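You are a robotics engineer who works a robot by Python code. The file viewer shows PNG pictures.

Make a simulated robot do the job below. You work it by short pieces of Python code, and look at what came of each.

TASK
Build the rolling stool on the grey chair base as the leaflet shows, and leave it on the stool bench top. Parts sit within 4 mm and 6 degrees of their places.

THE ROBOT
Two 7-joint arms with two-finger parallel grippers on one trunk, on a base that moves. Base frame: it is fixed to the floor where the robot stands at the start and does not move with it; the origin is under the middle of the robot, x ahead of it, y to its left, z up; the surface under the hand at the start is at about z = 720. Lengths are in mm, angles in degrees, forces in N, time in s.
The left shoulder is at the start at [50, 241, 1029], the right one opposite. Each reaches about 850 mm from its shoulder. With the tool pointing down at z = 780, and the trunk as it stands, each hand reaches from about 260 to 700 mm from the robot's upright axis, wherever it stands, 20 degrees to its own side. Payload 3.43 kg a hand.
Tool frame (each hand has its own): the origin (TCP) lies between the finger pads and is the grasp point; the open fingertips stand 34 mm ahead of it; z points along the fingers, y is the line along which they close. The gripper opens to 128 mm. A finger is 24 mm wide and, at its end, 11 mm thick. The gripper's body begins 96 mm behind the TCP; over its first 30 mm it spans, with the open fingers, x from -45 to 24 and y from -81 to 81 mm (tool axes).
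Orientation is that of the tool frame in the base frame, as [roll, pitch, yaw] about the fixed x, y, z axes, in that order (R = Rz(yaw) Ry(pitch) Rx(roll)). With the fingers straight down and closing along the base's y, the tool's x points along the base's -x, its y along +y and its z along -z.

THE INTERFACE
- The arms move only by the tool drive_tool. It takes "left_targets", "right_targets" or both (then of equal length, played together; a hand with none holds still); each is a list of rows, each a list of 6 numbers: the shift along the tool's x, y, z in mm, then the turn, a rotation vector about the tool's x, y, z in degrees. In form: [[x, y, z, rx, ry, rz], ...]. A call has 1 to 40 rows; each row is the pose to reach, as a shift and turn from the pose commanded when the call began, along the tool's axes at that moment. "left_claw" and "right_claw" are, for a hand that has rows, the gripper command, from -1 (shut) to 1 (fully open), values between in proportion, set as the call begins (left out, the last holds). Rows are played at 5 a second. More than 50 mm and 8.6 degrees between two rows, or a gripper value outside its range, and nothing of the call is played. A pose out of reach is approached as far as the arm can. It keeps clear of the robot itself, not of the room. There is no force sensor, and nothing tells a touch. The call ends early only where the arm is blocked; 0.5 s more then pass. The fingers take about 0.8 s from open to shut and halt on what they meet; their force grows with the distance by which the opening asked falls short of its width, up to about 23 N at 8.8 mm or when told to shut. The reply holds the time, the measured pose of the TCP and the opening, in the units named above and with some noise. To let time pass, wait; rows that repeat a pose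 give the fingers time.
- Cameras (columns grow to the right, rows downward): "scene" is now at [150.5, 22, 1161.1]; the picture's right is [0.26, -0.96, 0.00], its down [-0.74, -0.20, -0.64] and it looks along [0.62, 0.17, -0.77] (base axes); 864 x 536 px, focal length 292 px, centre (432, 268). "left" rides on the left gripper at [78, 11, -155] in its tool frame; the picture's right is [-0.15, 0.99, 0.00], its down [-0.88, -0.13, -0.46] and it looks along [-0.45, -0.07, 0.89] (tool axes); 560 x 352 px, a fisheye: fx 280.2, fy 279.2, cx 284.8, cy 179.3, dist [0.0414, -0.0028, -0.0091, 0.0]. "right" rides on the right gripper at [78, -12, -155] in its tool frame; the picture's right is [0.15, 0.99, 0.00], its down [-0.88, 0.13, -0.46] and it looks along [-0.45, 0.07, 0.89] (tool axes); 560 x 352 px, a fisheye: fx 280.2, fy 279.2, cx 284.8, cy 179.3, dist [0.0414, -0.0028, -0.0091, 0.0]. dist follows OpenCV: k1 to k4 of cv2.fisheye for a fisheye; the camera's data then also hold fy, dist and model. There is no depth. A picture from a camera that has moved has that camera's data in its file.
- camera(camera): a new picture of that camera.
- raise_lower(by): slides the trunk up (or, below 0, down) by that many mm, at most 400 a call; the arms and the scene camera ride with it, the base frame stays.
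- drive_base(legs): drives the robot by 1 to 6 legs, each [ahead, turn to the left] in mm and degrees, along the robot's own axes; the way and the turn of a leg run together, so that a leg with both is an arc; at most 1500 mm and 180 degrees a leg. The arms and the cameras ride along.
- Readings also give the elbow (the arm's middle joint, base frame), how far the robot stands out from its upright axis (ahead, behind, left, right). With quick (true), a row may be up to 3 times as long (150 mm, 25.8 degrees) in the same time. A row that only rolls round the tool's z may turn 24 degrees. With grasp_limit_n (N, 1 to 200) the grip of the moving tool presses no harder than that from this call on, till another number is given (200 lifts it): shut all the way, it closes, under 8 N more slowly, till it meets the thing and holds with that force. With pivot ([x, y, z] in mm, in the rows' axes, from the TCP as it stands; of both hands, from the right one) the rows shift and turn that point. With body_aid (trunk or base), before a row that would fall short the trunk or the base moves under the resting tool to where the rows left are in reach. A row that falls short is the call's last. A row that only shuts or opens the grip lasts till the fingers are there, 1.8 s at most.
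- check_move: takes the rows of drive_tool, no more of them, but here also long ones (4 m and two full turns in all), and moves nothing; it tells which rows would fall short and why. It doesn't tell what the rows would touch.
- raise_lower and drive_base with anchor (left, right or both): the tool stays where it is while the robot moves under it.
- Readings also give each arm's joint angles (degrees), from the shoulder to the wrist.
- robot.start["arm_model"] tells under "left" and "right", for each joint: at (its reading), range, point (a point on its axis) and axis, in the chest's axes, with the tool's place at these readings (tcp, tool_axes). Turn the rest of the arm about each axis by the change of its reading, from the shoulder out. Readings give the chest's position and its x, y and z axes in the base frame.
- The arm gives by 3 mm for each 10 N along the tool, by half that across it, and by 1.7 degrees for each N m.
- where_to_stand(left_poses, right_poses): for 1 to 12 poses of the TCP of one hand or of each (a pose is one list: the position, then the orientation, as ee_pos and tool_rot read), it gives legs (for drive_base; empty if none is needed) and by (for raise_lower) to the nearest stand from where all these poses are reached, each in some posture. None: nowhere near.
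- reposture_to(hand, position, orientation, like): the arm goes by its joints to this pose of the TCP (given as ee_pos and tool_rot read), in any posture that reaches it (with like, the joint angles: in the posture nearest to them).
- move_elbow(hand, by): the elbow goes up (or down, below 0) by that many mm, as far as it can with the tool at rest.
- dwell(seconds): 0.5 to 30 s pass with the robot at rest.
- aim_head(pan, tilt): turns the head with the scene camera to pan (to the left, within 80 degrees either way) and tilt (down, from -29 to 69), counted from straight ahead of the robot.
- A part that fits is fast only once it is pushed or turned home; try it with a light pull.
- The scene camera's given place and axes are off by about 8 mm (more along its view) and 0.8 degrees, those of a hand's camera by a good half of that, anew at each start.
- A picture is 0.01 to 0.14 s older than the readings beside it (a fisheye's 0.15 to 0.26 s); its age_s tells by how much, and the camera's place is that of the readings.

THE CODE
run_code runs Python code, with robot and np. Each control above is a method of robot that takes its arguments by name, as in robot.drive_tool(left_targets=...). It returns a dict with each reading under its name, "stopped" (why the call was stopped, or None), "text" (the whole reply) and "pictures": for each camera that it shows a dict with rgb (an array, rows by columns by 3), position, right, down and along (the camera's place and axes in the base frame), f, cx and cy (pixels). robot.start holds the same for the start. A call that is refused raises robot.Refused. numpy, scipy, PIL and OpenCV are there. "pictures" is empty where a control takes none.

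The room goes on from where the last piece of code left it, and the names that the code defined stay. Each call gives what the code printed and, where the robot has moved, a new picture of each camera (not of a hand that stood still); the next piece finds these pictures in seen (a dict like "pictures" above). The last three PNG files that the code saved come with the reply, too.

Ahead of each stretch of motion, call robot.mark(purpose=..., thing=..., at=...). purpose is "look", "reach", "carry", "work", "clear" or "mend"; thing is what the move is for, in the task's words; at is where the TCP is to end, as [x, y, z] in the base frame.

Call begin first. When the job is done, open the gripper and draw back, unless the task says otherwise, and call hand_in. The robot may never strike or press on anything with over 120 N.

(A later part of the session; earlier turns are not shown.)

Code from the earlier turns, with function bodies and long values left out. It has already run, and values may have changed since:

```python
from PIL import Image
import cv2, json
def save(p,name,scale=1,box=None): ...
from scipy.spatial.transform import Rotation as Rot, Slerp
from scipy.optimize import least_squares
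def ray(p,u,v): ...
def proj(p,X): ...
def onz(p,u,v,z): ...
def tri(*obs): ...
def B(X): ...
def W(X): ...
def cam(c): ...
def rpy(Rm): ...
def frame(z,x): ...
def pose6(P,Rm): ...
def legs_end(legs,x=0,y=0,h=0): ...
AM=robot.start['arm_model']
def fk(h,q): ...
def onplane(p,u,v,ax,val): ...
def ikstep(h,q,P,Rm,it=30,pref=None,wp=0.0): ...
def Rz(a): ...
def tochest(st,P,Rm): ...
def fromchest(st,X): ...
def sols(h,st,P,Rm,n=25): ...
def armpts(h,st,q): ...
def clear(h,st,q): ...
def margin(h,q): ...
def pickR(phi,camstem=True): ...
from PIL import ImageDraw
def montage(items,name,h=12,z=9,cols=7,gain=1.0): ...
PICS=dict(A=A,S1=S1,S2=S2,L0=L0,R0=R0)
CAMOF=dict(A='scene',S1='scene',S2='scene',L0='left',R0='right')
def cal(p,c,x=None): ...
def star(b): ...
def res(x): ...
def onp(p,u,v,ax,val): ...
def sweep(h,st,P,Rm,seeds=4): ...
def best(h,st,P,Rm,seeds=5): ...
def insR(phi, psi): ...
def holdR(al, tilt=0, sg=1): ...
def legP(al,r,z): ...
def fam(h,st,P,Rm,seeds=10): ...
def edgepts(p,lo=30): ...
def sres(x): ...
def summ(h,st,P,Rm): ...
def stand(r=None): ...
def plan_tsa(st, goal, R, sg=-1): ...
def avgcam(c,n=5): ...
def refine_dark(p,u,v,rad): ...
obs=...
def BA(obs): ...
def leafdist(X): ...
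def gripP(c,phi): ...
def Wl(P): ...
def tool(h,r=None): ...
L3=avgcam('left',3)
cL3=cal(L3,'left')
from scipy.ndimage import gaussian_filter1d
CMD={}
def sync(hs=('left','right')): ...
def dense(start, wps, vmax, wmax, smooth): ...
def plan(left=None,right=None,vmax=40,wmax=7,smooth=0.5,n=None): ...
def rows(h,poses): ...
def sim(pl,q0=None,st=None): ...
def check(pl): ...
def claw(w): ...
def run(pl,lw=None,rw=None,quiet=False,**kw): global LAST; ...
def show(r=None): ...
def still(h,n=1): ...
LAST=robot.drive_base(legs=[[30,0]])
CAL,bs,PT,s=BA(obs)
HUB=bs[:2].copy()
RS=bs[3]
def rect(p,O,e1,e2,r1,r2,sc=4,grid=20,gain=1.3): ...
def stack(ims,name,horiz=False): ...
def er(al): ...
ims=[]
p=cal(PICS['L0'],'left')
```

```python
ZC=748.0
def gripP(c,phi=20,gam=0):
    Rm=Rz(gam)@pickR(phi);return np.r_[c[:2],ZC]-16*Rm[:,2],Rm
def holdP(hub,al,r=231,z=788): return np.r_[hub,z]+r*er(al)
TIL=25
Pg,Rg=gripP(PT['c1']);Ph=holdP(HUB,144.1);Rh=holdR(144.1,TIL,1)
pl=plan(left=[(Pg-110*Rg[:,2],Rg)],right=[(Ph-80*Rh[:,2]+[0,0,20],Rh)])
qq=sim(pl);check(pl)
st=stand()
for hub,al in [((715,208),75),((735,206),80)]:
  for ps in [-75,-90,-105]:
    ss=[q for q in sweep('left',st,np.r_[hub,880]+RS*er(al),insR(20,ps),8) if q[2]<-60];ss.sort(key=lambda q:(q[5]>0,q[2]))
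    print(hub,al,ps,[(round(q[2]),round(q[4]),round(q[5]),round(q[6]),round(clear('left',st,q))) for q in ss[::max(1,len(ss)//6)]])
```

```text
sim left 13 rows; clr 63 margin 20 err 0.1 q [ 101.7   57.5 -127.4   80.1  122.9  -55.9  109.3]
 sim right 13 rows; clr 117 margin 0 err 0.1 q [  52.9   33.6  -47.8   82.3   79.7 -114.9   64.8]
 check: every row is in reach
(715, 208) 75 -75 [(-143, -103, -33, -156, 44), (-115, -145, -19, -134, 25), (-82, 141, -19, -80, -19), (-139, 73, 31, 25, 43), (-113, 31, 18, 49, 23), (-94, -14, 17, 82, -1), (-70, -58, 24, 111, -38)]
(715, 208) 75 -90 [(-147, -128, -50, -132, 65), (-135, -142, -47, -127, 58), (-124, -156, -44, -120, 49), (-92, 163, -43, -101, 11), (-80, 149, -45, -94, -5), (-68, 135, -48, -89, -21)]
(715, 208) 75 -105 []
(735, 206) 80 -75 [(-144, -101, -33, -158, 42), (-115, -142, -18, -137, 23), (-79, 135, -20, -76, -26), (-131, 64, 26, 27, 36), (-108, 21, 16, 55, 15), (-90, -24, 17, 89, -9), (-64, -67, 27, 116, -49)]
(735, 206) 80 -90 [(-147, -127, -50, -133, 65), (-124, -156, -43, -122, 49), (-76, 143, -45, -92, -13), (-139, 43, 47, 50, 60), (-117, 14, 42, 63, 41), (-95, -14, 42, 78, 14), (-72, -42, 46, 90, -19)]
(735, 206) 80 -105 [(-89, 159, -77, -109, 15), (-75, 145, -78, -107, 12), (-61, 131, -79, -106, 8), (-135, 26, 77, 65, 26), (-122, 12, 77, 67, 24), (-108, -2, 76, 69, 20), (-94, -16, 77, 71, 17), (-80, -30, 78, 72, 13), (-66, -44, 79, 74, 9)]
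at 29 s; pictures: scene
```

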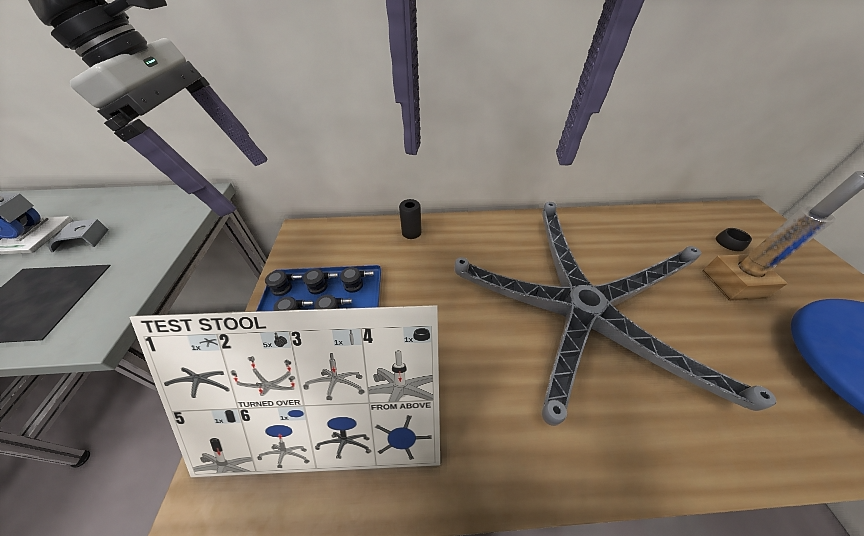

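```python
st=stand();q0=np.array(LAST['left_joint angles'])
for d in [110,200]:
    P=Pg-d*Rg[:,2];p,R=tochest(st,P,Rg);qL,e,a=ikstep('left',[100,55,-128,80,-57,55,-70],p,R);print(P,qL,e,a)
    P0=tool('left')[0]
    for t in np.linspace(0,1,9):
        q=q0+(qL-q0)*t;p,R,pts,ax=fk('left',q);X=fromchest(st,p);tt=np.clip((X-P0)@(P-P0)/((P-P0)@(P-P0)),0,1)
        print(round(t,1),X,fromchest(st,pts[3]),round(clear('left',st,q)),round(np.linalg.norm(X-P0-tt*(P-P0))))
```

```text
[767.3 854.7 866.4] [ 101.9   57.4 -127.7   80.1  -56.9   55.8  -70.8] 0.0029118499610726175 0.0010121553983475401
0.0 [ 783.1  862.4 1104.7] [ 503.6 1047.8 1295.1] 175 3
0.1 [ 875.8  918.4 1078.3] [ 507.9 1048.2 1285.3] 215 112
0.2 [ 952.7  953.7 1094.6] [ 511.6 1048.6 1275.4] 221 195
0.4 [1001.9  944.3 1127.9] [ 514.7 1049.2 1265.4] 214 237
0.5 [1014.4  891.6 1143.4] [ 517.3 1049.9 1255.4] 195 239
0.6 [ 986.7  822.7 1115.8] [ 519.3 1050.7 1245.2] 175 210
0.8 [ 924.8  776.6 1043.1] [ 520.7 1051.6 1235.1] 154 169
0.9 [844.5 784.8 948. ] [ 521.5 1052.6 1225. ] 124 103
1.0 [767.3 854.7 866.4] [ 521.8 1053.8 1215. ] 63 0
[767.3 885.5 951. ] [ 113.6   62.5 -127.5   81.2  -57.2   68.1  -70.5] 0.0029586451235959783 0.0010151046554357016
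0.0 [ 783.1  862.4 1104.7] [ 503.6 1047.8 1295.1] 175 3
0.1 [ 882.5  919.3 1093.7] [ 503.7 1051.2 1288. ] 224 117
0.2 [ 961.2  955.1 1130.6] [ 503.4 1054.6 1281. ] 239 205
0.4 [1004.9  944.7 1185. ] [ 502.9 1058.  1274.2] 232 252
0.5 [1007.4  890.8 1216.8] [ 502.  1061.4 1267.4] 220 254
0.6 [ 971.6  823.2 1197.3] [ 500.9 1064.7 1260.7] 208 215
0.8 [ 908.6  783.7 1125.7] [ 499.4 1068.1 1254.2] 194 151
0.9 [ 835.1  803.1 1029.5] [ 497.6 1071.4 1247.8] 154 92
1.0 [767.3 885.5 951. ] [ 495.6 1074.7 1241.6] 84 0
at 29 s; pictures: none, as the robot has not moved
```

```python
P=Pg-190*Rg[:,2]+[15,0,0];p,R=tochest(st,P,Rg);qL,e,a=ikstep('left',[113,60,-130,80,-55,65,-70],p,R);print(P,qL)
robot.mark(purpose="reach",thing="caster",at=Wl(Pg))
p6=pose6(P,Rg)
try:
    LAST=robot.reposture_to(hand='left',position=p6[:3],orientation=p6[3:],like=[float(a) for a in qL]);show();sync()
except robot.Refused as e: print('refused',e)
```

```text
[782.3 882.  941.6] [ 112.2   58.8 -129.6   76.7  -53.7   66.4  -73.3]
t 34.1 stop None st [194.7 618.7 -12.  159.4] []
  left [782.1 881.6 942.3] w 127.8 q [ 110   59 -126   76  -55   68  -73] el [ 506. 1061. 1236.] clr 95
  right [ 622.5  520.4 1226. ] w 127.8 q [ 115    5  -74   67  108 -116   69] el [ 460.  305. 1326.] clr 200
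at 34 s; pictures: scene, left
```

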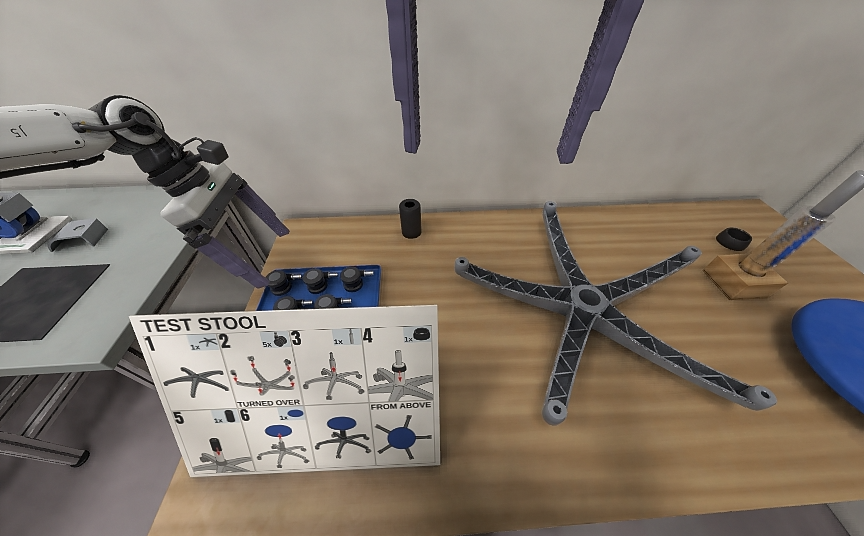

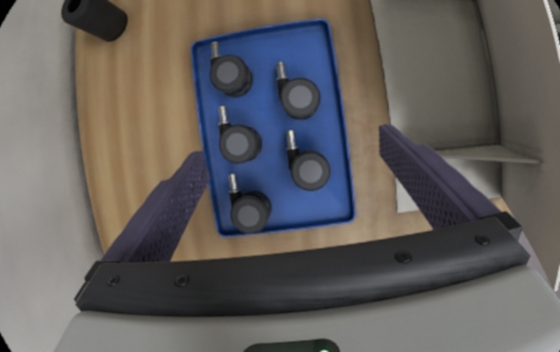

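```python
L4=avgcam('left',3);PICS['L4']=L4;CAMOF['L4']='left'
TIL=20
Ph=holdP(HUB,144.1,232,788);Rh=holdR(144.1,TIL,1)
pl=plan(left=[(Pg-65*Rg[:,2],Rg)],right=[(Ph-75*Rh[:,2],Rh)])
qq=sim(pl);check(pl)
robot.mark(purpose="reach",thing="caster and a leg of the chair base",at=Wl(Pg))
run(pl,lw=74,rw=70)
L5=avgcam('left',3);R5=avgcam('right',3);PICS.update(L5=L5,R5=R5);CAMOF.update(L5='left',R5='right')
def over(p,pts,name=None,sc=3,box=None,gain=1.3,segs=()):
    im=Image.fromarray((255*(p['rgb']/255.)**(1/gain)).astype(np.uint8));box=box or (0,0,im.width,im.height);im=im.crop(box);im=im.resize((int(im.width*sc),int(im.height*sc)),Image.BICUBIC);d=ImageDraw.Draw(im)
    f=lambda X:(np.atleast_2d(proj(p,X))-box[:2]+.5)*sc-.5
    for X in pts:
        x,y=f(X)[0];d.line([x-6,y,x+6,y],fill=(255,0,0));d.line([x,y-6,x,y+6],fill=(255,0,0))
    for S in segs:
        for x,y in f(S): d.ellipse([x-1,y-1,x+1,y+1],fill=(0,255,0))
    if name: im.save(name)
    return im
def circ(c,r,n=36,Rm=np.eye(3)):
    a=np.linspace(0,2*np.pi,n,endpoint=False);return np.array(c)+r*np.stack([np.cos(a),np.sin(a),0*a],1)@Rm.T
over(cal(L5,'left'),[PT[n] for n in ['c1','c2','c3','c4','c5','t1']],'a.png',segs=[circ(PT['c1']-[0,0,4],25)])
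over(cal(R5,'right'),list(star(bs).values()),'b.png')
```

```text
sim left 13 rows; clr 60 margin 20 err 0.2 q [  95.9   53.8 -127.5   77.7  -56.1   50.5  -71.4]
 sim right 13 rows; clr 110 margin 0 err 0.1 q [  45.8   32.5  -42.3   89.    70.9 -114.9   65.8]
 check: every row is in reach
t 37.2 stop None st [194.7 618.7 -12.  163.2] ['chest axes: [[0.9967, 0.0813, 0.0], [-0.0813, 0.9967, 0.0], [0.0, 0.0, 1.0]]', 'head pan, tilt: [8.1, 48.0]']
  left [766.6 839.2 823.6] w 73.5 q [  92   54 -122   76  -59   53  -71] el [ 532. 1036. 1189.] clr 64
  right [566.4 325.8 856.7] w 69.8 q [  83   43 -100   88  104  -82   67] el [ 380.  132. 1161.] clr 182
  err left [-0.7 -0.  -0.5] [-0.2  0.2 -0. ]
  err right [-2.2 -0.9 -1.8] [0.  0.  0.2]
Traceback (most recent call last):
  File "code28", line 8, in <module>
    run(pl,lw=74,rw=70)
    ~~~^^^^^^^^^^^^^^^^
  File "code23", line 54, in run
    if LAST['stopped'] or extra: raise RuntimeError('move ended early: '+str(LAST['stopped'])+str(extra))
                                 ^^^^^^^^^^^^^^^^^^^^^^^^^^^^^^^^^^^^^^^^^^^^^^^^^^^^^^^^^^^^^^^^^^^^^^^^
RuntimeError: move ended early: None['chest axes: [[0.9967, 0.0813, 0.0], [-0.0813, 0.9967, 0.0], [0.0, 0.0, 1.0]]', 'head pan, tilt: [8.1, 48.0]']
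at 37 s; pictures: scene, right, left
```

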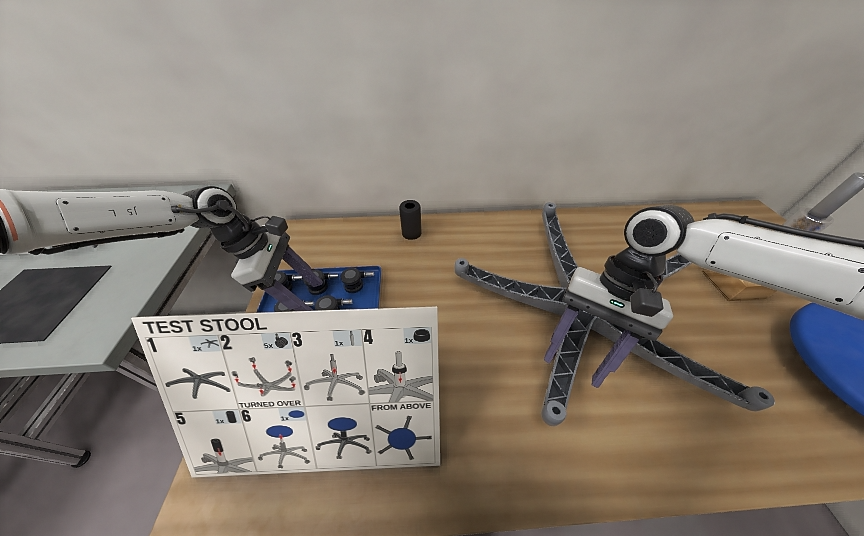

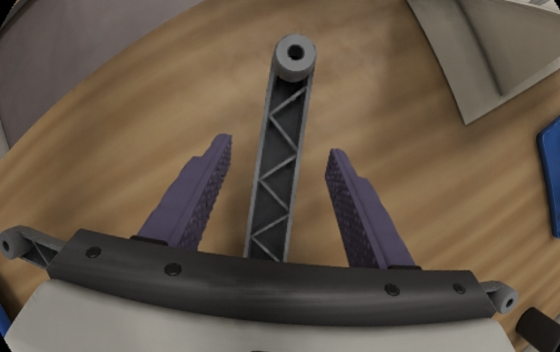

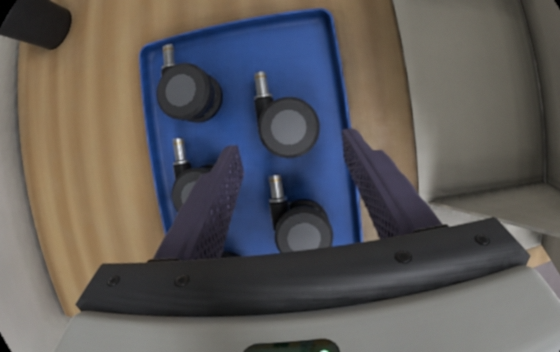

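```python
print(LAST['text'])
def extras(r):
    ks=[k for k in r if k not in('stopped','text','pictures')]
    std=('clock','left_','right_','trunk travel','robot x','stands out','chest ','head pan')
    return [l for l in r['text'].split('\n') if l and not l.startswith(std)]
def show(r=None):
    r=r or LAST;st=stand(r)
    print('t',r['clock'],'stop',r['stopped'],'st',np.array(st),extras(r))
    for h in ['left','right']:
        P,Rm=tool(h,r);q=np.array(r[h+'_joint angles']);print(' ',h,P,'w',r[h+'_grip_width'],'q',q.round().astype(int),'el',B(r[h+'_elbow']).round(),'clr',round(clear(h,st,q)))
def run(pl,lw=None,rw=None,quiet=False,**kw):
    global LAST
    a={h+'_targets':rows(h,p) for h,p in pl.items()}
    if lw is not None: a['left_claw']=claw(lw)
    if rw is not None: a['right_claw']=claw(rw)
    LAST=robot.drive_tool(**a,**kw)
    bad=LAST['stopped'] or any('short' in l for l in extras(LAST))
    for h,p in pl.items(): CMD[h]=p[-1]
    if not quiet or bad:
        show()
        for h in pl: print('  err',h,tool(h)[0]-CMD[h][0],np.round(Rot.from_matrix(tool(h)[1]@CMD[h][1].T).as_rotvec(degrees=True),2))
    if bad: raise RuntimeError('move ended early')
    return LAST
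L5=avgcam('left',3);R5=avgcam('right',3);PICS.update(L5=L5,R5=R5);CAMOF.update(L5='left',R5='right')
def over(p,pts,name=None,sc=3,box=None,gain=1.3,segs=()):
    im=Image.fromarray((255*(p['rgb']/255.)**(1/gain)).astype(np.uint8));box=box or (0,0,im.width,im.height);im=im.crop(box);im=im.resize((int(im.width*sc),int(im.height*sc)),Image.BICUBIC);d=ImageDraw.Draw(im)
    f=lambda X:(np.atleast_2d(proj(p,X))-box[:2]+.5)*sc-.5
    for X in pts:
        x,y=f(X)[0];d.line([x-6,y,x+6,y],fill=(255,0,0));d.line([x,y-6,x,y+6],fill=(255,0,0))
    for S in segs:
        for x,y in f(S): d.ellipse([x-1,y-1,x+1,y+1],fill=(0,255,0))
    if name: im.save(name)
    return im
def circ(c,r,n=36,Rm=np.eye(3)):
    a=np.linspace(0,2*np.pi,n,endpoint=False);return np.array(c)+r*np.stack([np.cos(a),np.sin(a),0*a],1)@Rm.T
def tips(h,r=None):
    r=r or LAST;P,Rm=tool(h,r);w=r[h+'_grip_width']/2
    return [P+Rm@[x,s*w,34] for x in(-12,12) for s in(-1,1)]
over(cal(L5,'left'),[PT[n] for n in ['c1','c2','c3','c4','c5','t1']]+tips('left'),'a.png',sc=5,box=(130,20,430,280),segs=[circ(PT['c1']-[0,0,4],25)])
over(cal(R5,'right'),list(star(bs).values())+tips('right'),'b.png')
r=robot.camera(camera='left');print(r['text']);print(tool('left',r)[0],tool('right',r)[0])
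```

```text
clock: 37.2
left_ee_pos: [494.0, 1023.7, 823.6]
left_tool_rot: [179.8, -20.2, -73.3]
left_grip_width: 73.5
left_joint angles: [91.6, 54.4, -121.6, 75.8, -58.9, 52.7, -71.4]
left_elbow: [212.7, 1144.9, 1189.1]
right_ee_pos: [449.3, 474.4, 856.7]
right_tool_rot: [180.0, -20.0, 161.0]
right_grip_width: 69.8
right_joint angles: [82.6, 42.9, -99.9, 88.5, 103.8, -82.3, 66.8]
right_elbow: [326.8, 235.1, 1161.0]
left joints allow a turn about the tool's z of: [100.0, -250.0]
right joints allow a turn about the tool's z of: [120.0, -240.0]
trunk travel left (down, up): [-361.0, 40.0]
robot x, y, heading: [9.3, 648.6, 4.6]
stands out: [578.0, 280.0, 551.0, 505.0]
chest position: [6.4, 646.2, 1192.2]
chest axes: [[0.9967, 0.0813, 0.0], [-0.0813, 0.9967, 0.0], [0.0, 0.0, 1.0]]
head pan, tilt: [8.1, 48.0]
taken
Traceback (most recent call last):
  File "code29", line 42, in <module>
    r=robot.camera(camera='left');print(r['text']);print(tool('left',r)[0],tool('right',r)[0])
                                                         ~~~~^^^^^^^^^^
  File "code21", line 4, in tool
    r=r or LAST;return B(r[h+'_ee_pos']),RB.T@Rot.from_euler('xyz',r[h+'_tool_rot'],degrees=True).as_matrix()
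                         ~^^^^^^^^^^^^^
KeyError: 'left_ee_pos'
at 37 s; pictures: a.png, b.png
```

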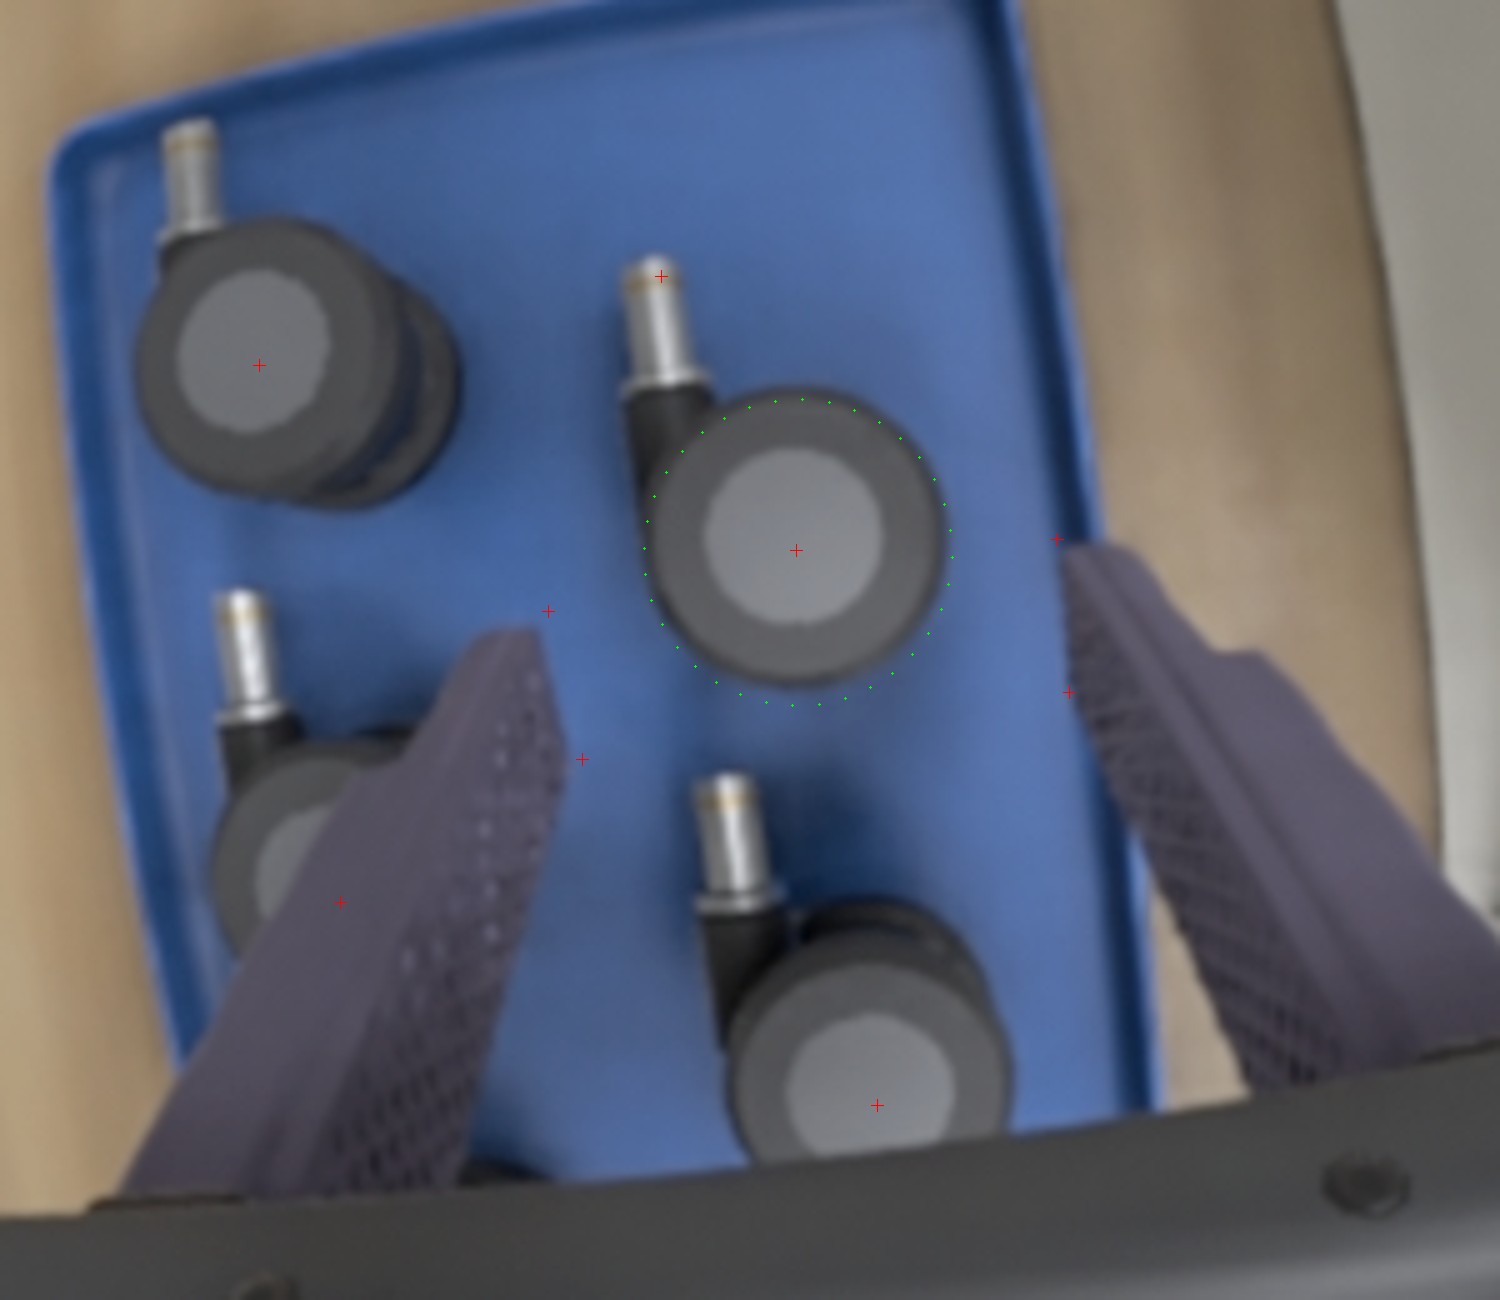

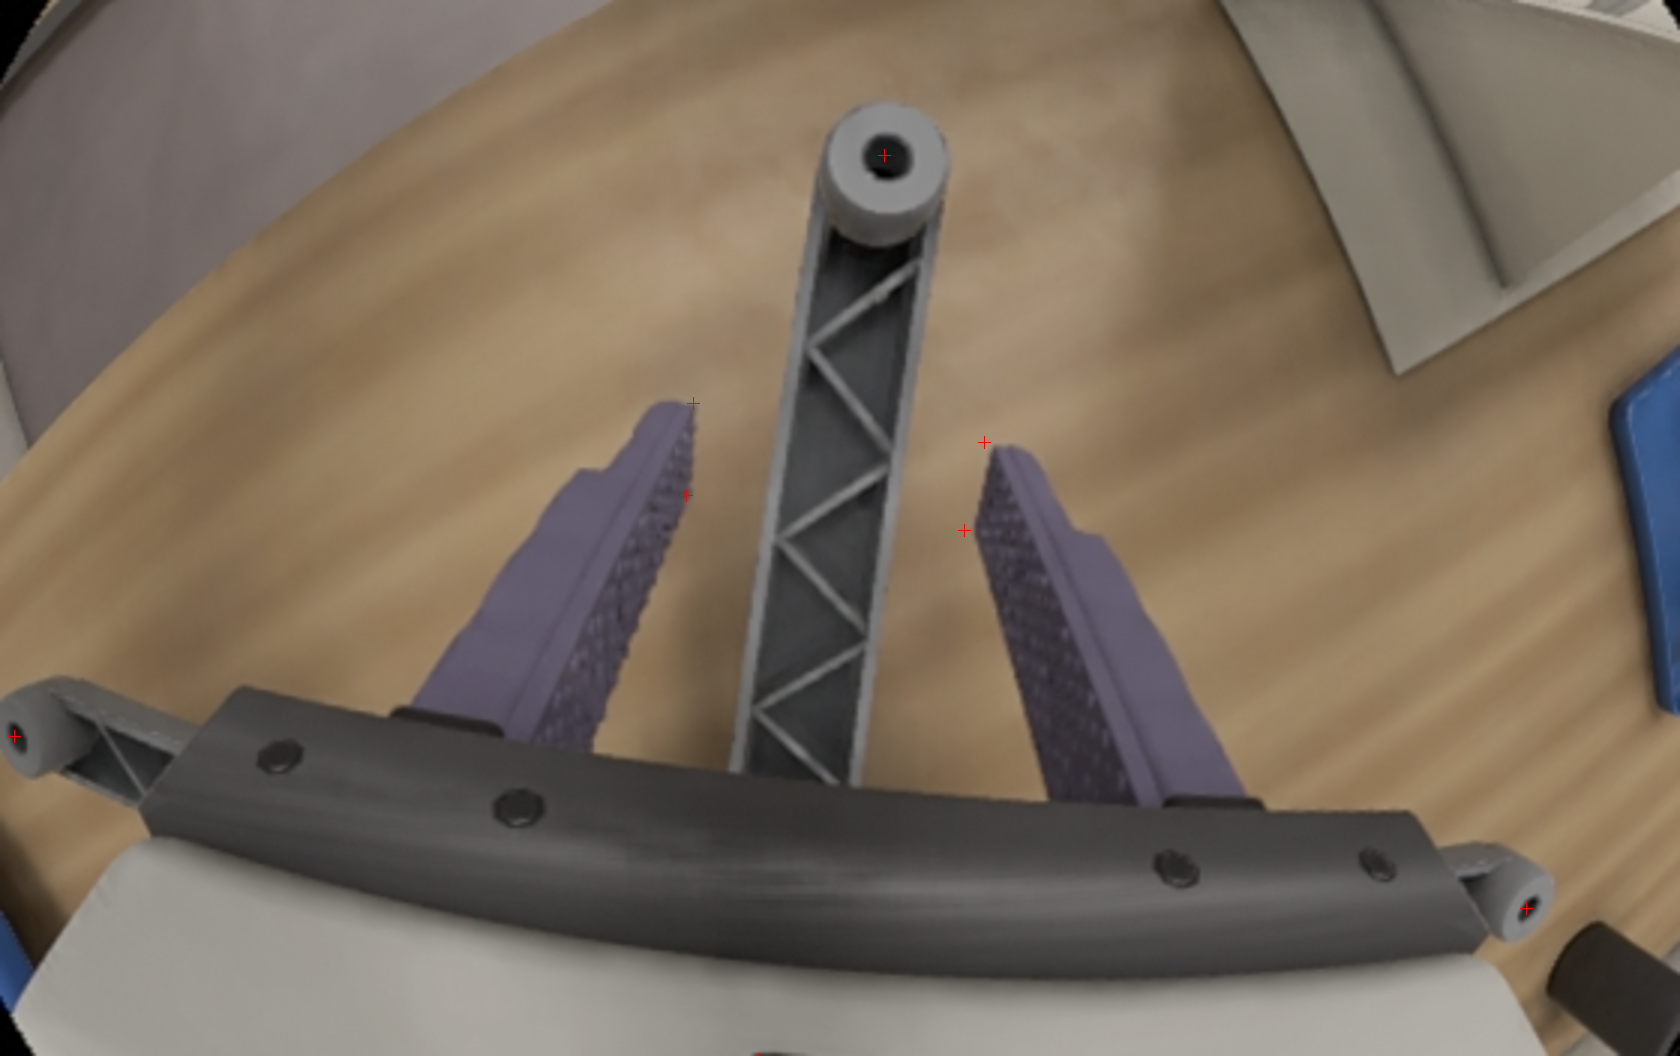

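```python
def rect_arr(p,O,e1,e2,h,sc=4):
    a=np.arange(-h,h+1e-6,1/sc);aa,bb=np.meshgrid(a,a)
    X=np.array(O,float)+aa[...,None]*np.array(e1)+bb[...,None]*np.array(e2);uv=proj(p,X.reshape(-1,3)).reshape(*aa.shape,2).astype(np.float32)
    return cv2.remap(p['rgb'].astype(np.float32),uv[...,0],uv[...,1],cv2.INTER_LINEAR),aa,bb
def disc(p,C,r,sign,e1=(1,0,0),e2=(0,1,0),srch=4,band=None):
    # centre of a disc (sign +1 bright, -1 dark) of radius ~r on a plane
    C=np.array(C,float);e1=np.array(e1,float);e2=np.array(e2,float);an=np.linspace(0,2*np.pi,48,endpoint=False);g=p['rgb'].astype(np.float32).mean(2)
    for it in range(4):
        s=srch if it<2 else min(srch,2.5);rr=np.arange(max(r-s,.5),r+s,.1);D=np.cos(an)[:,None]*e1+np.sin(an)[:,None]*e2
        uv=proj(p,(C+rr[None,:,None]*D[:,None,:]).reshape(-1,3)).reshape(48,-1,2).astype(np.float32)
        v=cv2.remap(g,uv[...,0],uv[...,1],cv2.INTER_CUBIC);d=-sign*gaussian_filter1d(v,4,axis=1,order=1,mode='nearest');e=rr[d.argmax(1)]
        f=least_squares(lambda x:x[0]*np.cos(an)+x[1]*np.sin(an)+x[2]-e,[0,0,r],loss='cauchy',f_scale=.3);C=C+f.x[0]*e1+f.x[1]*e2;r=f.x[2]
    return C,r,float(np.median(np.abs(f.fun)))
obs=[o for o in obs if o[0]!='t1' and o[1]!='L3']
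for k,ns in dict(L3=['c1','c2','c3','c4','c5'],L4=['c1','c2','c3','c4','c5'],L5=['c1','c2','c3']).items():
    p=cal(PICS[k],'left')
    for n in ns:
        C,r,q=disc(p,PT[n],14,1,srch=6);print(k,n,C,round(r,1),round(q,2));obs.append((n,k,*proj(p,C)))
p=cal(R5,'right')
for n in ['s144','s216','s72']:
    C,r,q=disc(p,star(bs)[n],5.6,-1,srch=3);print(n,C-star(bs)[n],r,q);obs.append((n,'R5',*proj(p,C)))
obs.append(('foot','R5',465.8,124.8))
CAL,bs,PT,s=BA(obs);print(CAL,bs,PT)
e=s.fun[:2*len(obs)].reshape(-1,2)*.3;print(np.sqrt((e**2).mean()),[(o[0],o[1],r) for o,r in zip(obs,e) if np.abs(r).max()>.7])
p=cal(L5,'left');stack([rect(p,np.r_[PT[n][:2],PT['c1'][2]-24],(1,0,0),(0,1,0),(-35,35),(-65,35),8,10) for n in ['c1','c2']],'a.png',True)
```

```text
L3 c1 [766.9 811.6 771.5] 13.8 0.3
L3 c2 [767.4 904.4 773.4] 13.8 0.28
L3 c3 [852.3 765.7 771.3] 14.1 0.2
L3 c4 [852.6 857.6 771.6] 13.9 0.32
L3 c5 [852.7 950.2 771.8] 14.1 0.39
L4 c1 [766.3 810.9 771.5] 13.9 0.19
L4 c2 [766.7 902.8 773.4] 13.9 0.15
L4 c3 [851.4 764.7 771.3] 14.0 0.18
L4 c4 [851.7 856.8 771.6] 13.9 0.17
L4 c5 [851.7 948.7 771.8] 13.9 0.22
L5 c1 [767.6 809.1 771.5] 14.0 0.08
L5 c2 [767.8 901.5 773.4] 13.8 0.11
L5 c3 [853.7 762.2 771.3] 14.1 0.08
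s144 [0.5 0.6 0. ] 6.239954205081558 0.10977368126042375
s216 [1.  1.2 0. ] 5.862892187027517 0.20284417201964233
s72 [0.8 0.8 0. ] 5.434350093628798 0.21254041192277429
{'scene': array([  8.9, -10.3,  13. ,   0. ,  -0.3,  -0.1]), 'left': array([-2.3,  6.5,  2. ,  0.1, -0.3,  0.2]), 'right': array([ 4.4, -0.7,  2.4, -0.3,  0.3,  0.2])} [736.1 205.4 780.6 298.6 822.3   0.1] {'c1': array([767.3, 811.2, 772.1]), 'c2': array([767.4, 903.6, 773.3]), 'c3': array([852.6, 764.7, 772. ]), 'c4': array([852.4, 857.6, 772.4]), 'c5': array([852.3, 949.5, 772. ]), 'cFR': array([ 358.5, -614.1,  716.9]), 'cov': array([1059. ,  609.5,  824.4]), 'foot': array([638.3, 565.6, 722.2]), 'lfTL': array([603.9, 985. , 984.3]), 'lfTR': array([595.4, 566.6, 984.4]), 'pin': array([ 798.9, -235.8, 1043.9])}
0.22276084464536816 [('lfTL', 'S3', array([-0.4, -0.7]))]
at 37 s; pictures: a.png
```

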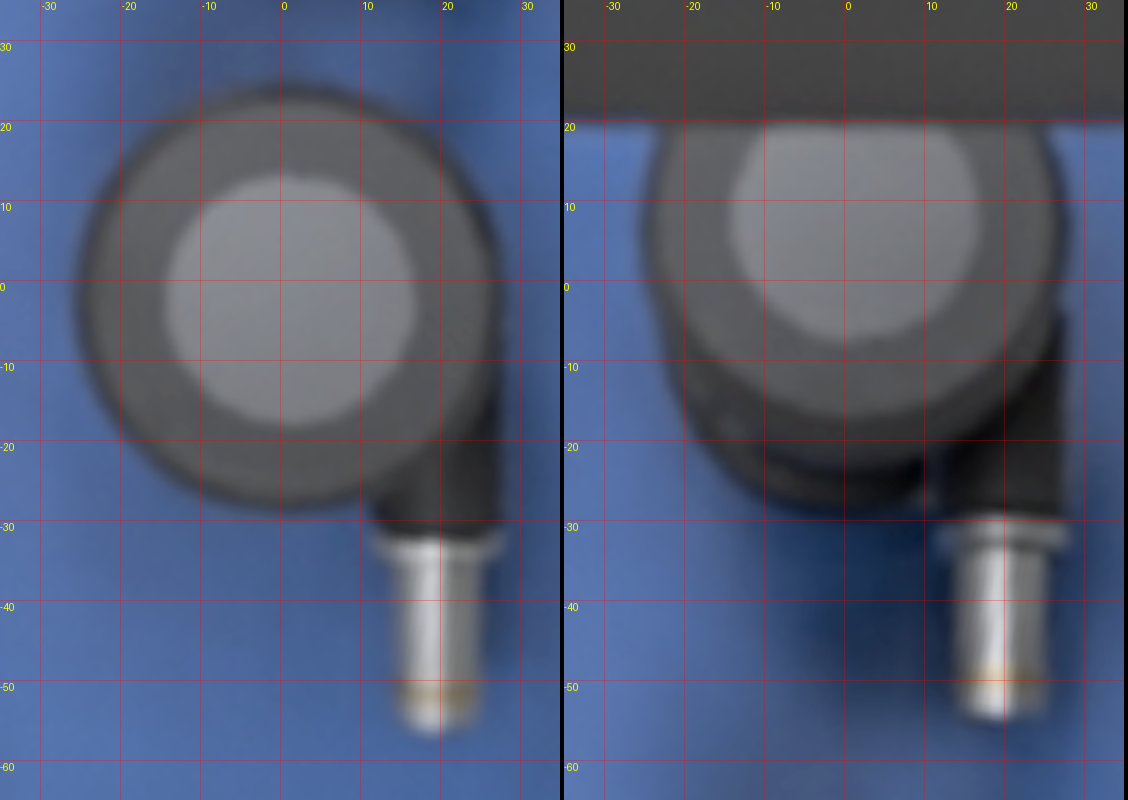

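```python
HUB=bs[:2].copy();RS=bs[3];ZS=bs[4];sync()
ZC=747.7
Pg,Rg=gripP((767.7,809.5));Ph=holdP(HUB,144.1,232,788);Rh=holdR(144.1,TIL,1)
pl=plan(left=[(Pg,Rg)],right=[(Ph,Rh)],vmax=22)
robot.mark(purpose="reach",thing="caster and a leg of the chair base",at=Wl(Pg))
run(pl)
run({'left':still('left'),'right':still('right')},lw=0,rw=0)
L6=avgcam('left',2);R6=avgcam('right',2)
stack([over(cal(L6,'left'),[],sc=3,box=(150,20,430,280)),over(cal(R6,'right'),list(star(bs).values()),sc=3,box=(150,0,430,260))],'a.png',True)
```

```text
t 38.7 stop None st [194.7 618.8 -12.  163.2] ["left joints allow a turn about the tool's z of: [100.0, -250.0]", "right joints allow a turn about the tool's z of: [100.0, -240.0]"]
  left [768.5 815.3 762.9] w 73.5 q [  83   48 -120   70  -58   46  -72] el [ 549. 1011. 1152.] clr 46
  right [549.3 340.7 789.3] w 69.8 q [  75   41 -102   88   99  -75   68] el [ 384.  136. 1126.] clr 164
  err left [0.8 0.3 0.2] [ 0.3 -0.2 -0.2]
  err right [ 1.1 -0.7  1.3] [-0.   0.  -0.1]
t 40.0 stop None st [194.7 618.7 -12.  163.2] ["left joints allow a turn about the tool's z of: [100.0, -250.0]", "right joints allow a turn about the tool's z of: [100.0, -240.0]"]
  left [768.5 815.3 761.4] w 49.2 q [  83   48 -120   70  -58   46  -72] el [ 549. 1012. 1157.] clr 46
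  right [549.3 340.7 789.3] w 37.7 q [  75   41 -102   88   99  -75   68] el [ 384.  136. 1126.] clr 164
  err left [ 0.8  0.3 -1.3] [ 0.3 -0.1  0.2]
  err right [ 1.1 -0.7  1.3] [-0.1  0.2 -0.4]
at 40 s; pictures: scene, right, left, a.png
```

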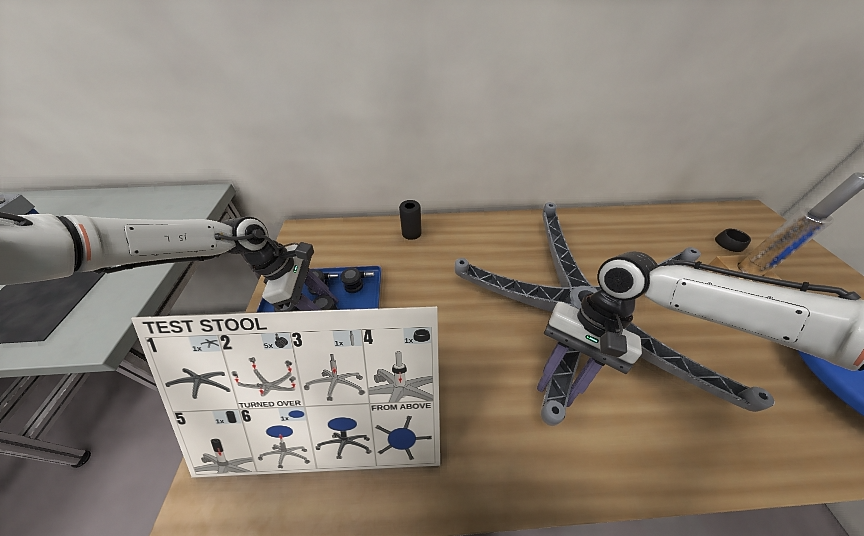

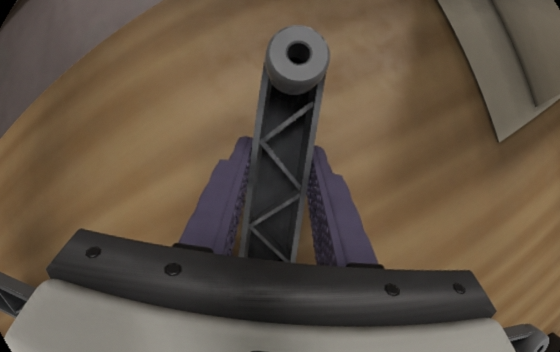

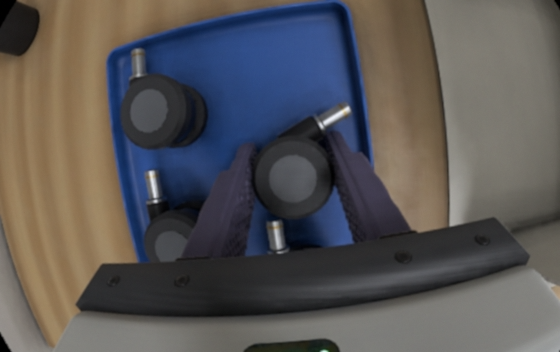

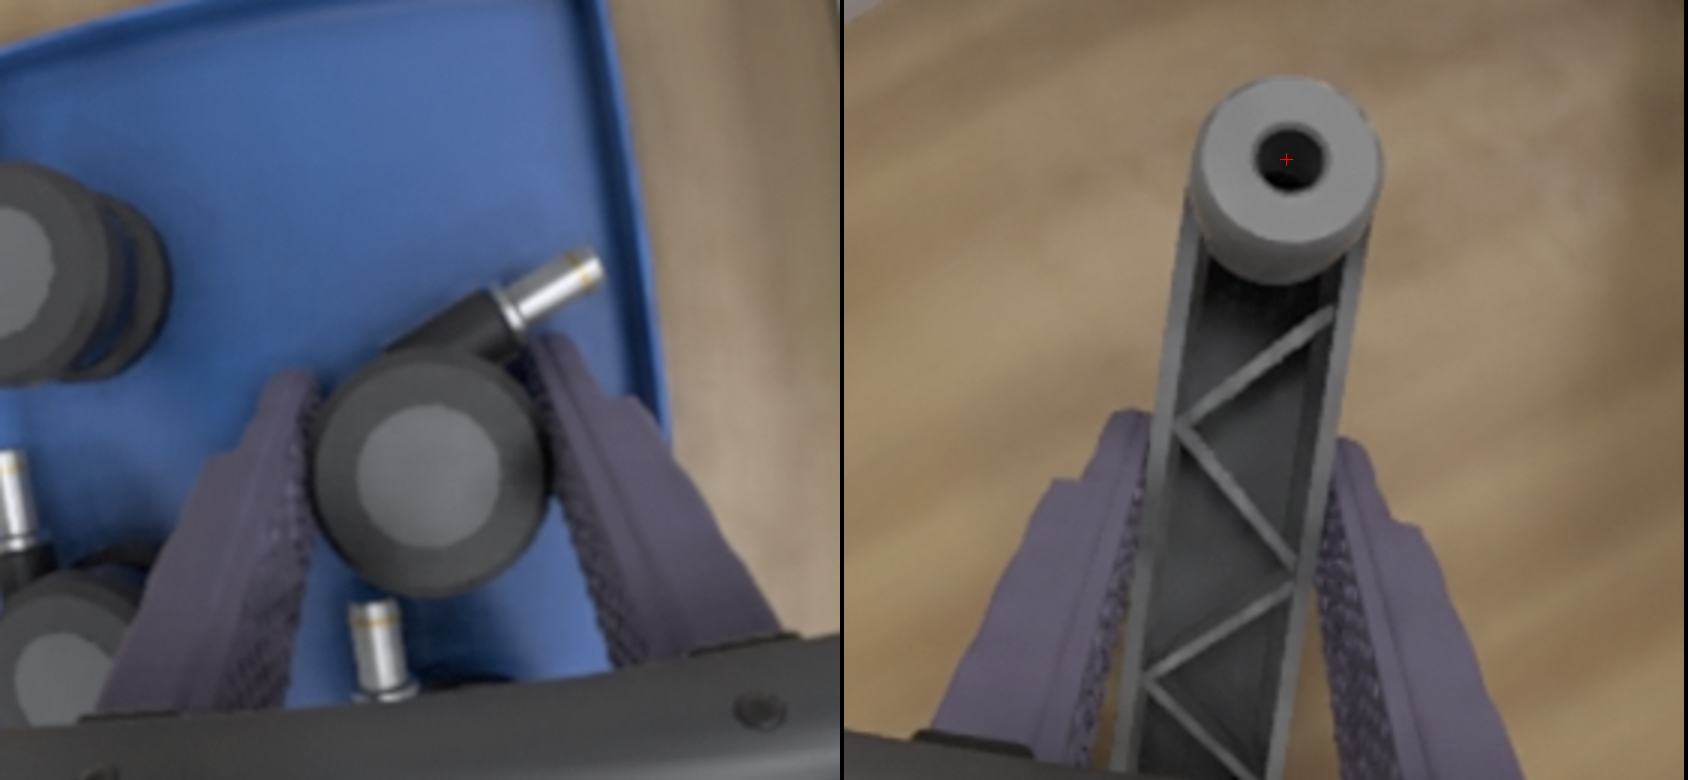

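```python
p=cal(L6,'left');C,r_,q_=disc(p,[768,810,772],14,1,srch=6);print(C,r_,q_)
rect(p,[C[0],C[1],748],(1,0,0),(0,1,0),(-65,45),(-65,35),8,10).save('a.png')
p=cal(R6,'right');Sk,r_,q_=disc(p,star(bs)['s144'],6,-1,srch=2);print(Sk,r_,q_,disc(p,Sk,14,1,srch=2))
Pr,Rr=tool('right');print('socket in right tool',Rr.T@(Sk-Pr))
def casterR(psi,beta,phi=20):
    # tool orientation with the axle horizontal along heading psi and the stem (at beta in the grip) straight down
    s,c=np.sin(np.radians(phi)),np.cos(np.radians(phi));a=np.array([-s,0,c]);X=np.array([c,0,s]);Y=np.array([0,1.,0])
    d=np.cos(np.radians(beta))*X+np.sin(np.radians(beta))*Y;aw=er(psi);dw=np.array([0,0,-1.])
    return np.stack([dw,np.cross(aw,dw),aw],1)@np.stack([d,np.cross(a,d),a],1).T
def insP(sock,psi,beta,h,phi=20):
    Rm=casterR(psi,beta,phi);n=np.cross(er(psi),[0,0,-1.]);return np.array(sock)+[0,0,55+h]+19*n-16*Rm[:,2],Rm
st=stand()
for al in [150,160,170]:
  for psi in [-45,-60,-75]:
    P,Rm=insP(np.r_[HUB,ZS]+RS*er(al),psi,68,0)
    ss=[q for q in sweep('left',st,P,Rm,8) if margin('left',q)>3 and q[5]>0];ss.sort(key=lambda q:q[2])
    print(al,psi,P-236*Rm[:,2],[(q.round().astype(int).tolist(),round(clear('left',st,q))) for q in ss[::max(1,len(ss)//3)]])
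```

```text
[765.8 816.1 772. ] 19.580543350687797 0.8605866331779755
[494.5 380.7 822.3] 5.722785672216223 0.09556377759397394 (array([494.3, 381. , 822.3]), np.float64(14.510068192688445), 0.09855246070576129)
socket in right tool [75.  -0.2 -7.7]
150 -45 [380.  592.1 909.5] [([78, -11, -143, 109, 149, 83, 20], 44), ([41, 15, -105, 109, 130, 52, -18], 16), ([3, 12, -67, 109, 141, 23, -64], 44)]
150 -60 [444.7 609.2 909.5] []
150 -75 [511.7 609.  909.5] [([83, 4, -141, 99, 106, 46, 45], -14), ([48, 23, -96, 99, 66, 6, 51], -14), ([42, 23, -89, 99, 1, 3, 111], -14), ([-9, -17, -19, 99, -119, 67, 169], -14)]
160 -45 [358.  544.9 909.5] []
160 -60 [422.8 562.  909.5] [([6, 6, -61, 101, -156, 16, -126], 63), ([2, 3, -56, 101, -146, 19, -142], 63), ([-4, -1, -50, 101, -137, 24, -157], 63)]
160 -75 [489.7 561.8 909.5] [([84, -8, -143, 94, 116, 50, 45], 5), ([59, 11, -110, 94, 102, 19, 26], 1), ([42, 14, -90, 94, 121, 2, -9], 5)]
170 -45 [344.5 494.6 909.5] []
170 -60 [409.3 511.8 909.5] [([6, -3, -62, 92, -161, 16, -126], 82), ([2, -6, -57, 92, -151, 18, -142], 84), ([-3, -9, -52, 92, -142, 22, -157], 84)]
170 -75 [476.3 511.6 909.5] [([83, -16, -142, 86, 121, 48, 46], 28), ([47, 5, -97, 86, 112, 7, 5], 11), ([39, 5, -87, 86, -153, 3, -98], 19), ([24, 2, -69, 86, -107, 16, -162], 25)]
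at 40 s; pictures: a.png
```

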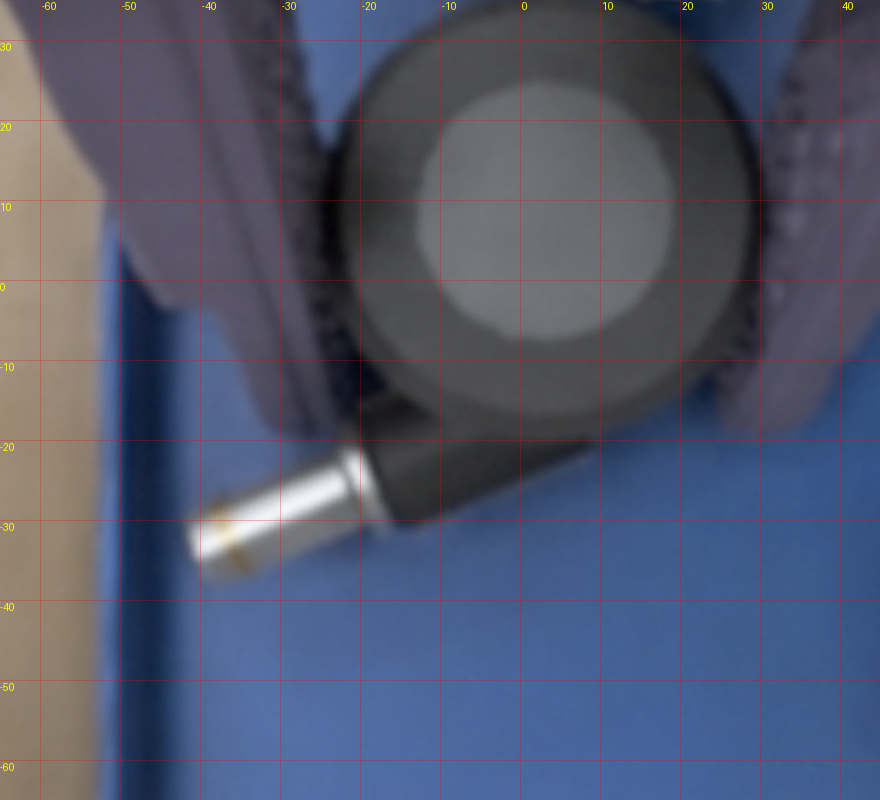

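```python
p=cal(L6,'left');C,r_,q_=disc(p,[767,821,772],14,1,srch=3);print(C,r_,q_)
Pl,Rl=tool('left');AX=Rl.T@(np.r_[C[:2],748]-Pl);print('axle centre in tool',AX)
def insP(sock,psi,beta,h,phi=20,lat=19,ax=None):
    ax=AX if ax is None else ax
    Rm=casterR(psi,beta,phi);n=np.cross(er(psi),[0,0,-1.]);return np.array(sock)+[0,0,55+h]+lat*n-Rm@ax,Rm
qi=np.array([85,15,-130,55,35,45,60.])
def atJ3(h,st,P,Rm,q,j3):
    p,R=tochest(st,P,Rm)
    def f(q):
        pp,RR,_,_=fk(h,q);return np.r_[pp-p,200*Rot.from_matrix(R@RR.T).as_rotvec(),(q[2]-j3)*2]
    rg=np.array(AM[h]['range']);s=least_squares(f,np.clip(q,rg[:,0]+1,rg[:,1]-1),bounds=(rg[:,0],rg[:,1]));return s.x,np.abs(s.fun[:6]).max()
for hub,al in [((736,205),78),((715,205),72)]:
  for psi in [-80,-90]:
    for be,h in [(66,-8),(30,-24),(15,-24)]:
        P,Rm=insP(np.r_[hub,ZS]+RS*er(al),psi,be,h);o=[]
        for j3 in [-115,-135]:
            q,e=atJ3('left',st,P,Rm,qi,j3);o.append((q.round().astype(int).tolist(),round(clear('left',st,q)),round(e)))
        print(hub,al,psi,be,(P-236*Rm[:,2]).round(),o)
  q,e=atJ3('right',st,holdP(hub,al,232),holdR(al,20,1),[78,23,-97,54,110,-58,123],-100);print('  right',q,e)
```

```text
[767.8 821.8 772. ] 13.915129893305458 0.09726691412513677
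axle centre in tool [-10.7   0.8  10.4]
(736, 205) 78 -80 66 [842. 744. 900.] [([64, 5, -115, 8, 20, 78, 129], -17, 8), ([65, 4, -135, 8, 40, 79, 128], -17, 8)]
(736, 205) 78 -80 30 [812. 738. 918.] [([69, 15, -115, 34, 16, 56, 93], 8, 0), ([74, 12, -135, 34, 38, 59, 87], 21, 0)]
(736, 205) 78 -80 15 [794. 735. 925.] [([72, 20, -115, 46, 17, 44, 76], 16, 0), ([78, 16, -135, 46, 41, 48, 67], 33, 0)]
(736, 205) 78 -90 66 [885. 732. 900.] [([66, 4, -115, 8, 15, 82, 130], -7, 25), ([67, 4, -135, 8, 35, 82, 128], -7, 25)]
(736, 205) 78 -90 30 [854. 732. 918.] [([66, 4, -115, 8, 10, 75, 96], -6, 9), ([67, 3, -135, 8, 30, 75, 95], -6, 9)]
(736, 205) 78 -90 15 [836. 732. 925.] [([66, 4, -115, 8, 10, 72, 82], -6, 1), ([67, 3, -135, 8, 31, 73, 81], -6, 1)]
  right [  74.4    3.3 -100.    26.7  112.8  -64.2  106.5] 9.094947017729282e-13
(715, 205) 72 -80 66 [852. 736. 900.] [([64, 4, -115, 8, 20, 76, 129], -15, 12), ([65, 3, -135, 8, 40, 77, 128], -15, 12)]
(715, 205) 72 -80 30 [821. 730. 918.] [([68, 11, -115, 24, 15, 60, 95], 3, 0), ([71, 8, -135, 24, 37, 62, 91], 11, 0)]
(715, 205) 72 -80 15 [803. 727. 925.] [([71, 17, -115, 40, 17, 47, 78], 15, 0), ([77, 13, -135, 40, 40, 50, 70], 31, 0)]
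(715, 205) 72 -90 66 [894. 724. 900.] [([66, 4, -115, 8, 15, 80, 130], -5, 29), ([67, 3, -135, 8, 35, 80, 129], -5, 29)]
(715, 205) 72 -90 30 [863. 724. 918.] [([66, 3, -115, 8, 10, 73, 97], -4, 14), ([67, 2, -135, 8, 30, 73, 96], -4, 14)]
(715, 205) 72 -90 15 [845. 724. 925.] [([66, 3, -115, 8, 10, 70, 83], -4, 5), ([67, 2, -135, 8, 31, 71, 82], -4, 5)]
  right [  74.7    6.3 -100.    31.9  110.8  -61.3  114.8] 2.9931017714117507e-12
at 40 s; pictures: none, as the robot has not moved
```

```python
def tiltT(hub,al,tau):
    Rt=Rot.from_rotvec(-er(al+90)*tau,degrees=True).as_matrix();piv=np.r_[hub,719]-38*er(al)
    return (lambda X: piv+Rt@(np.array(X)-piv)),Rt
def insP(sock,Rt,psi,beta,h,lat=19,ax=None,phi=20):
    ax=AX if ax is None else ax
    Rm=Rt@casterR(psi,beta,phi);n=np.cross(er(psi),[0,0,-1.]);return np.array(sock)+Rt@(np.array([0,0,55.+h])+lat*n)-Rm@ax,Rm
for hub,al in [((730,205),78),((730,205),84)]:
 for tau in [6,10]:
  T,Rt=tiltT(hub,al,tau)
  for psi in [-80,-90]:
    for be,h in [(66,-8),(25,-24)]:
        P,Rm=insP(T(np.r_[hub,ZS]+RS*er(al)),Rt,psi,be,h);o=[]
        for j3 in [-115,-135]:
            q,e=atJ3('left',st,P,Rm,qi,j3);o.append((q.round().astype(int).tolist(),round(clear('left',st,q)),round(e)))
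        print(al,tau,psi,be,(P-236*Rm[:,2]).round(),o)
  q,e=atJ3('right',st,T(holdP(hub,al,232)),Rt@holdR(al,20,1),[78,23,-97,54,110,-58,123],-100);print('  right',q,round(e))
```

```text
78 6 -80 66 [832. 722. 961.] [([74, 13, -115, 31, 14, 65, 132], 36, 0), ([78, 10, -135, 31, 35, 67, 126], 47, 0)]
78 6 -80 25 [795. 714. 980.] [([79, 22, -115, 55, 7, 39, 96], 53, 0), ([86, 17, -135, 55, 34, 42, 83], 71, 0)]
78 6 -90 66 [874. 711. 960.] [([70, 2, -115, 8, 10, 82, 135], 22, 12), ([71, 2, -135, 8, 30, 83, 134], 22, 12)]
78 6 -90 25 [837. 709. 980.] [([76, 12, -115, 31, 3, 61, 98], 48, 0), ([80, 9, -135, 31, 25, 62, 92], 60, 0)]
  right [  77.    12.6 -100.    39.7  117.7  -61.8  107.5] 0
78 10 -80 66 [828. 704. 999.] [([79, 16, -115, 41, 9, 58, 137], 65, 0), ([85, 12, -135, 41, 32, 60, 129], 81, 0)]
78 10 -80 25 [ 791.  695. 1017.] [([83, 23, -115, 60, -2, 34, 106], 77, 0), ([92, 17, -135, 60, 29, 37, 89], 94, 0)]
78 10 -90 66 [870. 693. 999.] [([74, 1, -115, 8, 6, 82, 140], 42, 7), ([75, 0, -135, 8, 26, 82, 138], 42, 7)]
78 10 -90 25 [ 833.  689. 1018.] [([81, 14, -115, 40, -3, 55, 105], 76, 0), ([86, 10, -135, 40, 21, 56, 96], 92, 0)]
  right [  78.2   16.2 -100.    42.9  122.3  -61.5  105.2] 0
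84 6 -80 66 [803. 727. 960.] [([76, 21, -115, 49, 14, 56, 129], 41, 0), ([83, 17, -135, 49, 36, 59, 121], 58, 0)]
84 6 -80 25 [767. 718. 980.] [([80, 27, -115, 66, 6, 33, 95], 48, 0), ([89, 21, -135, 66, 37, 37, 78], 65, 0)]
84 6 -90 66 [845. 715. 960.] [([69, 2, -115, 8, 10, 86, 135], 15, 0), ([70, 2, -135, 8, 30, 86, 134], 15, 0)]
84 6 -90 25 [808. 713. 980.] [([78, 20, -115, 49, 2, 52, 98], 54, 0), ([85, 15, -135, 49, 26, 54, 88], 71, 0)]
  right [  77.2   16.1 -100.    47.   116.5  -62.4  105.5] 0
84 10 -80 66 [801. 708. 999.] [([81, 22, -115, 55, 9, 50, 136], 67, 0), ([89, 17, -135, 55, 33, 54, 125], 72, 0)]
84 10 -80 25 [ 765.  699. 1018.] [([84, 27, -115, 70, -4, 29, 108], 71, 0), ([94, 21, -135, 70, 31, 32, 86], 76, 0)]
84 10 -90 66 [844. 697. 998.] [([77, 10, -115, 28, 6, 74, 139], 58, 0), ([81, 7, -135, 28, 27, 75, 134], 68, 0)]
84 10 -90 25 [ 806.  694. 1018.] [([83, 20, -115, 54, -4, 48, 106], 79, 0), ([90, 15, -135, 54, 21, 49, 94], 96, 0)]
  right [  78.4   19.  -100.    48.5  121.6  -62.7  102.3] 0
at 40 s; pictures: none, as the robot has not moved
```

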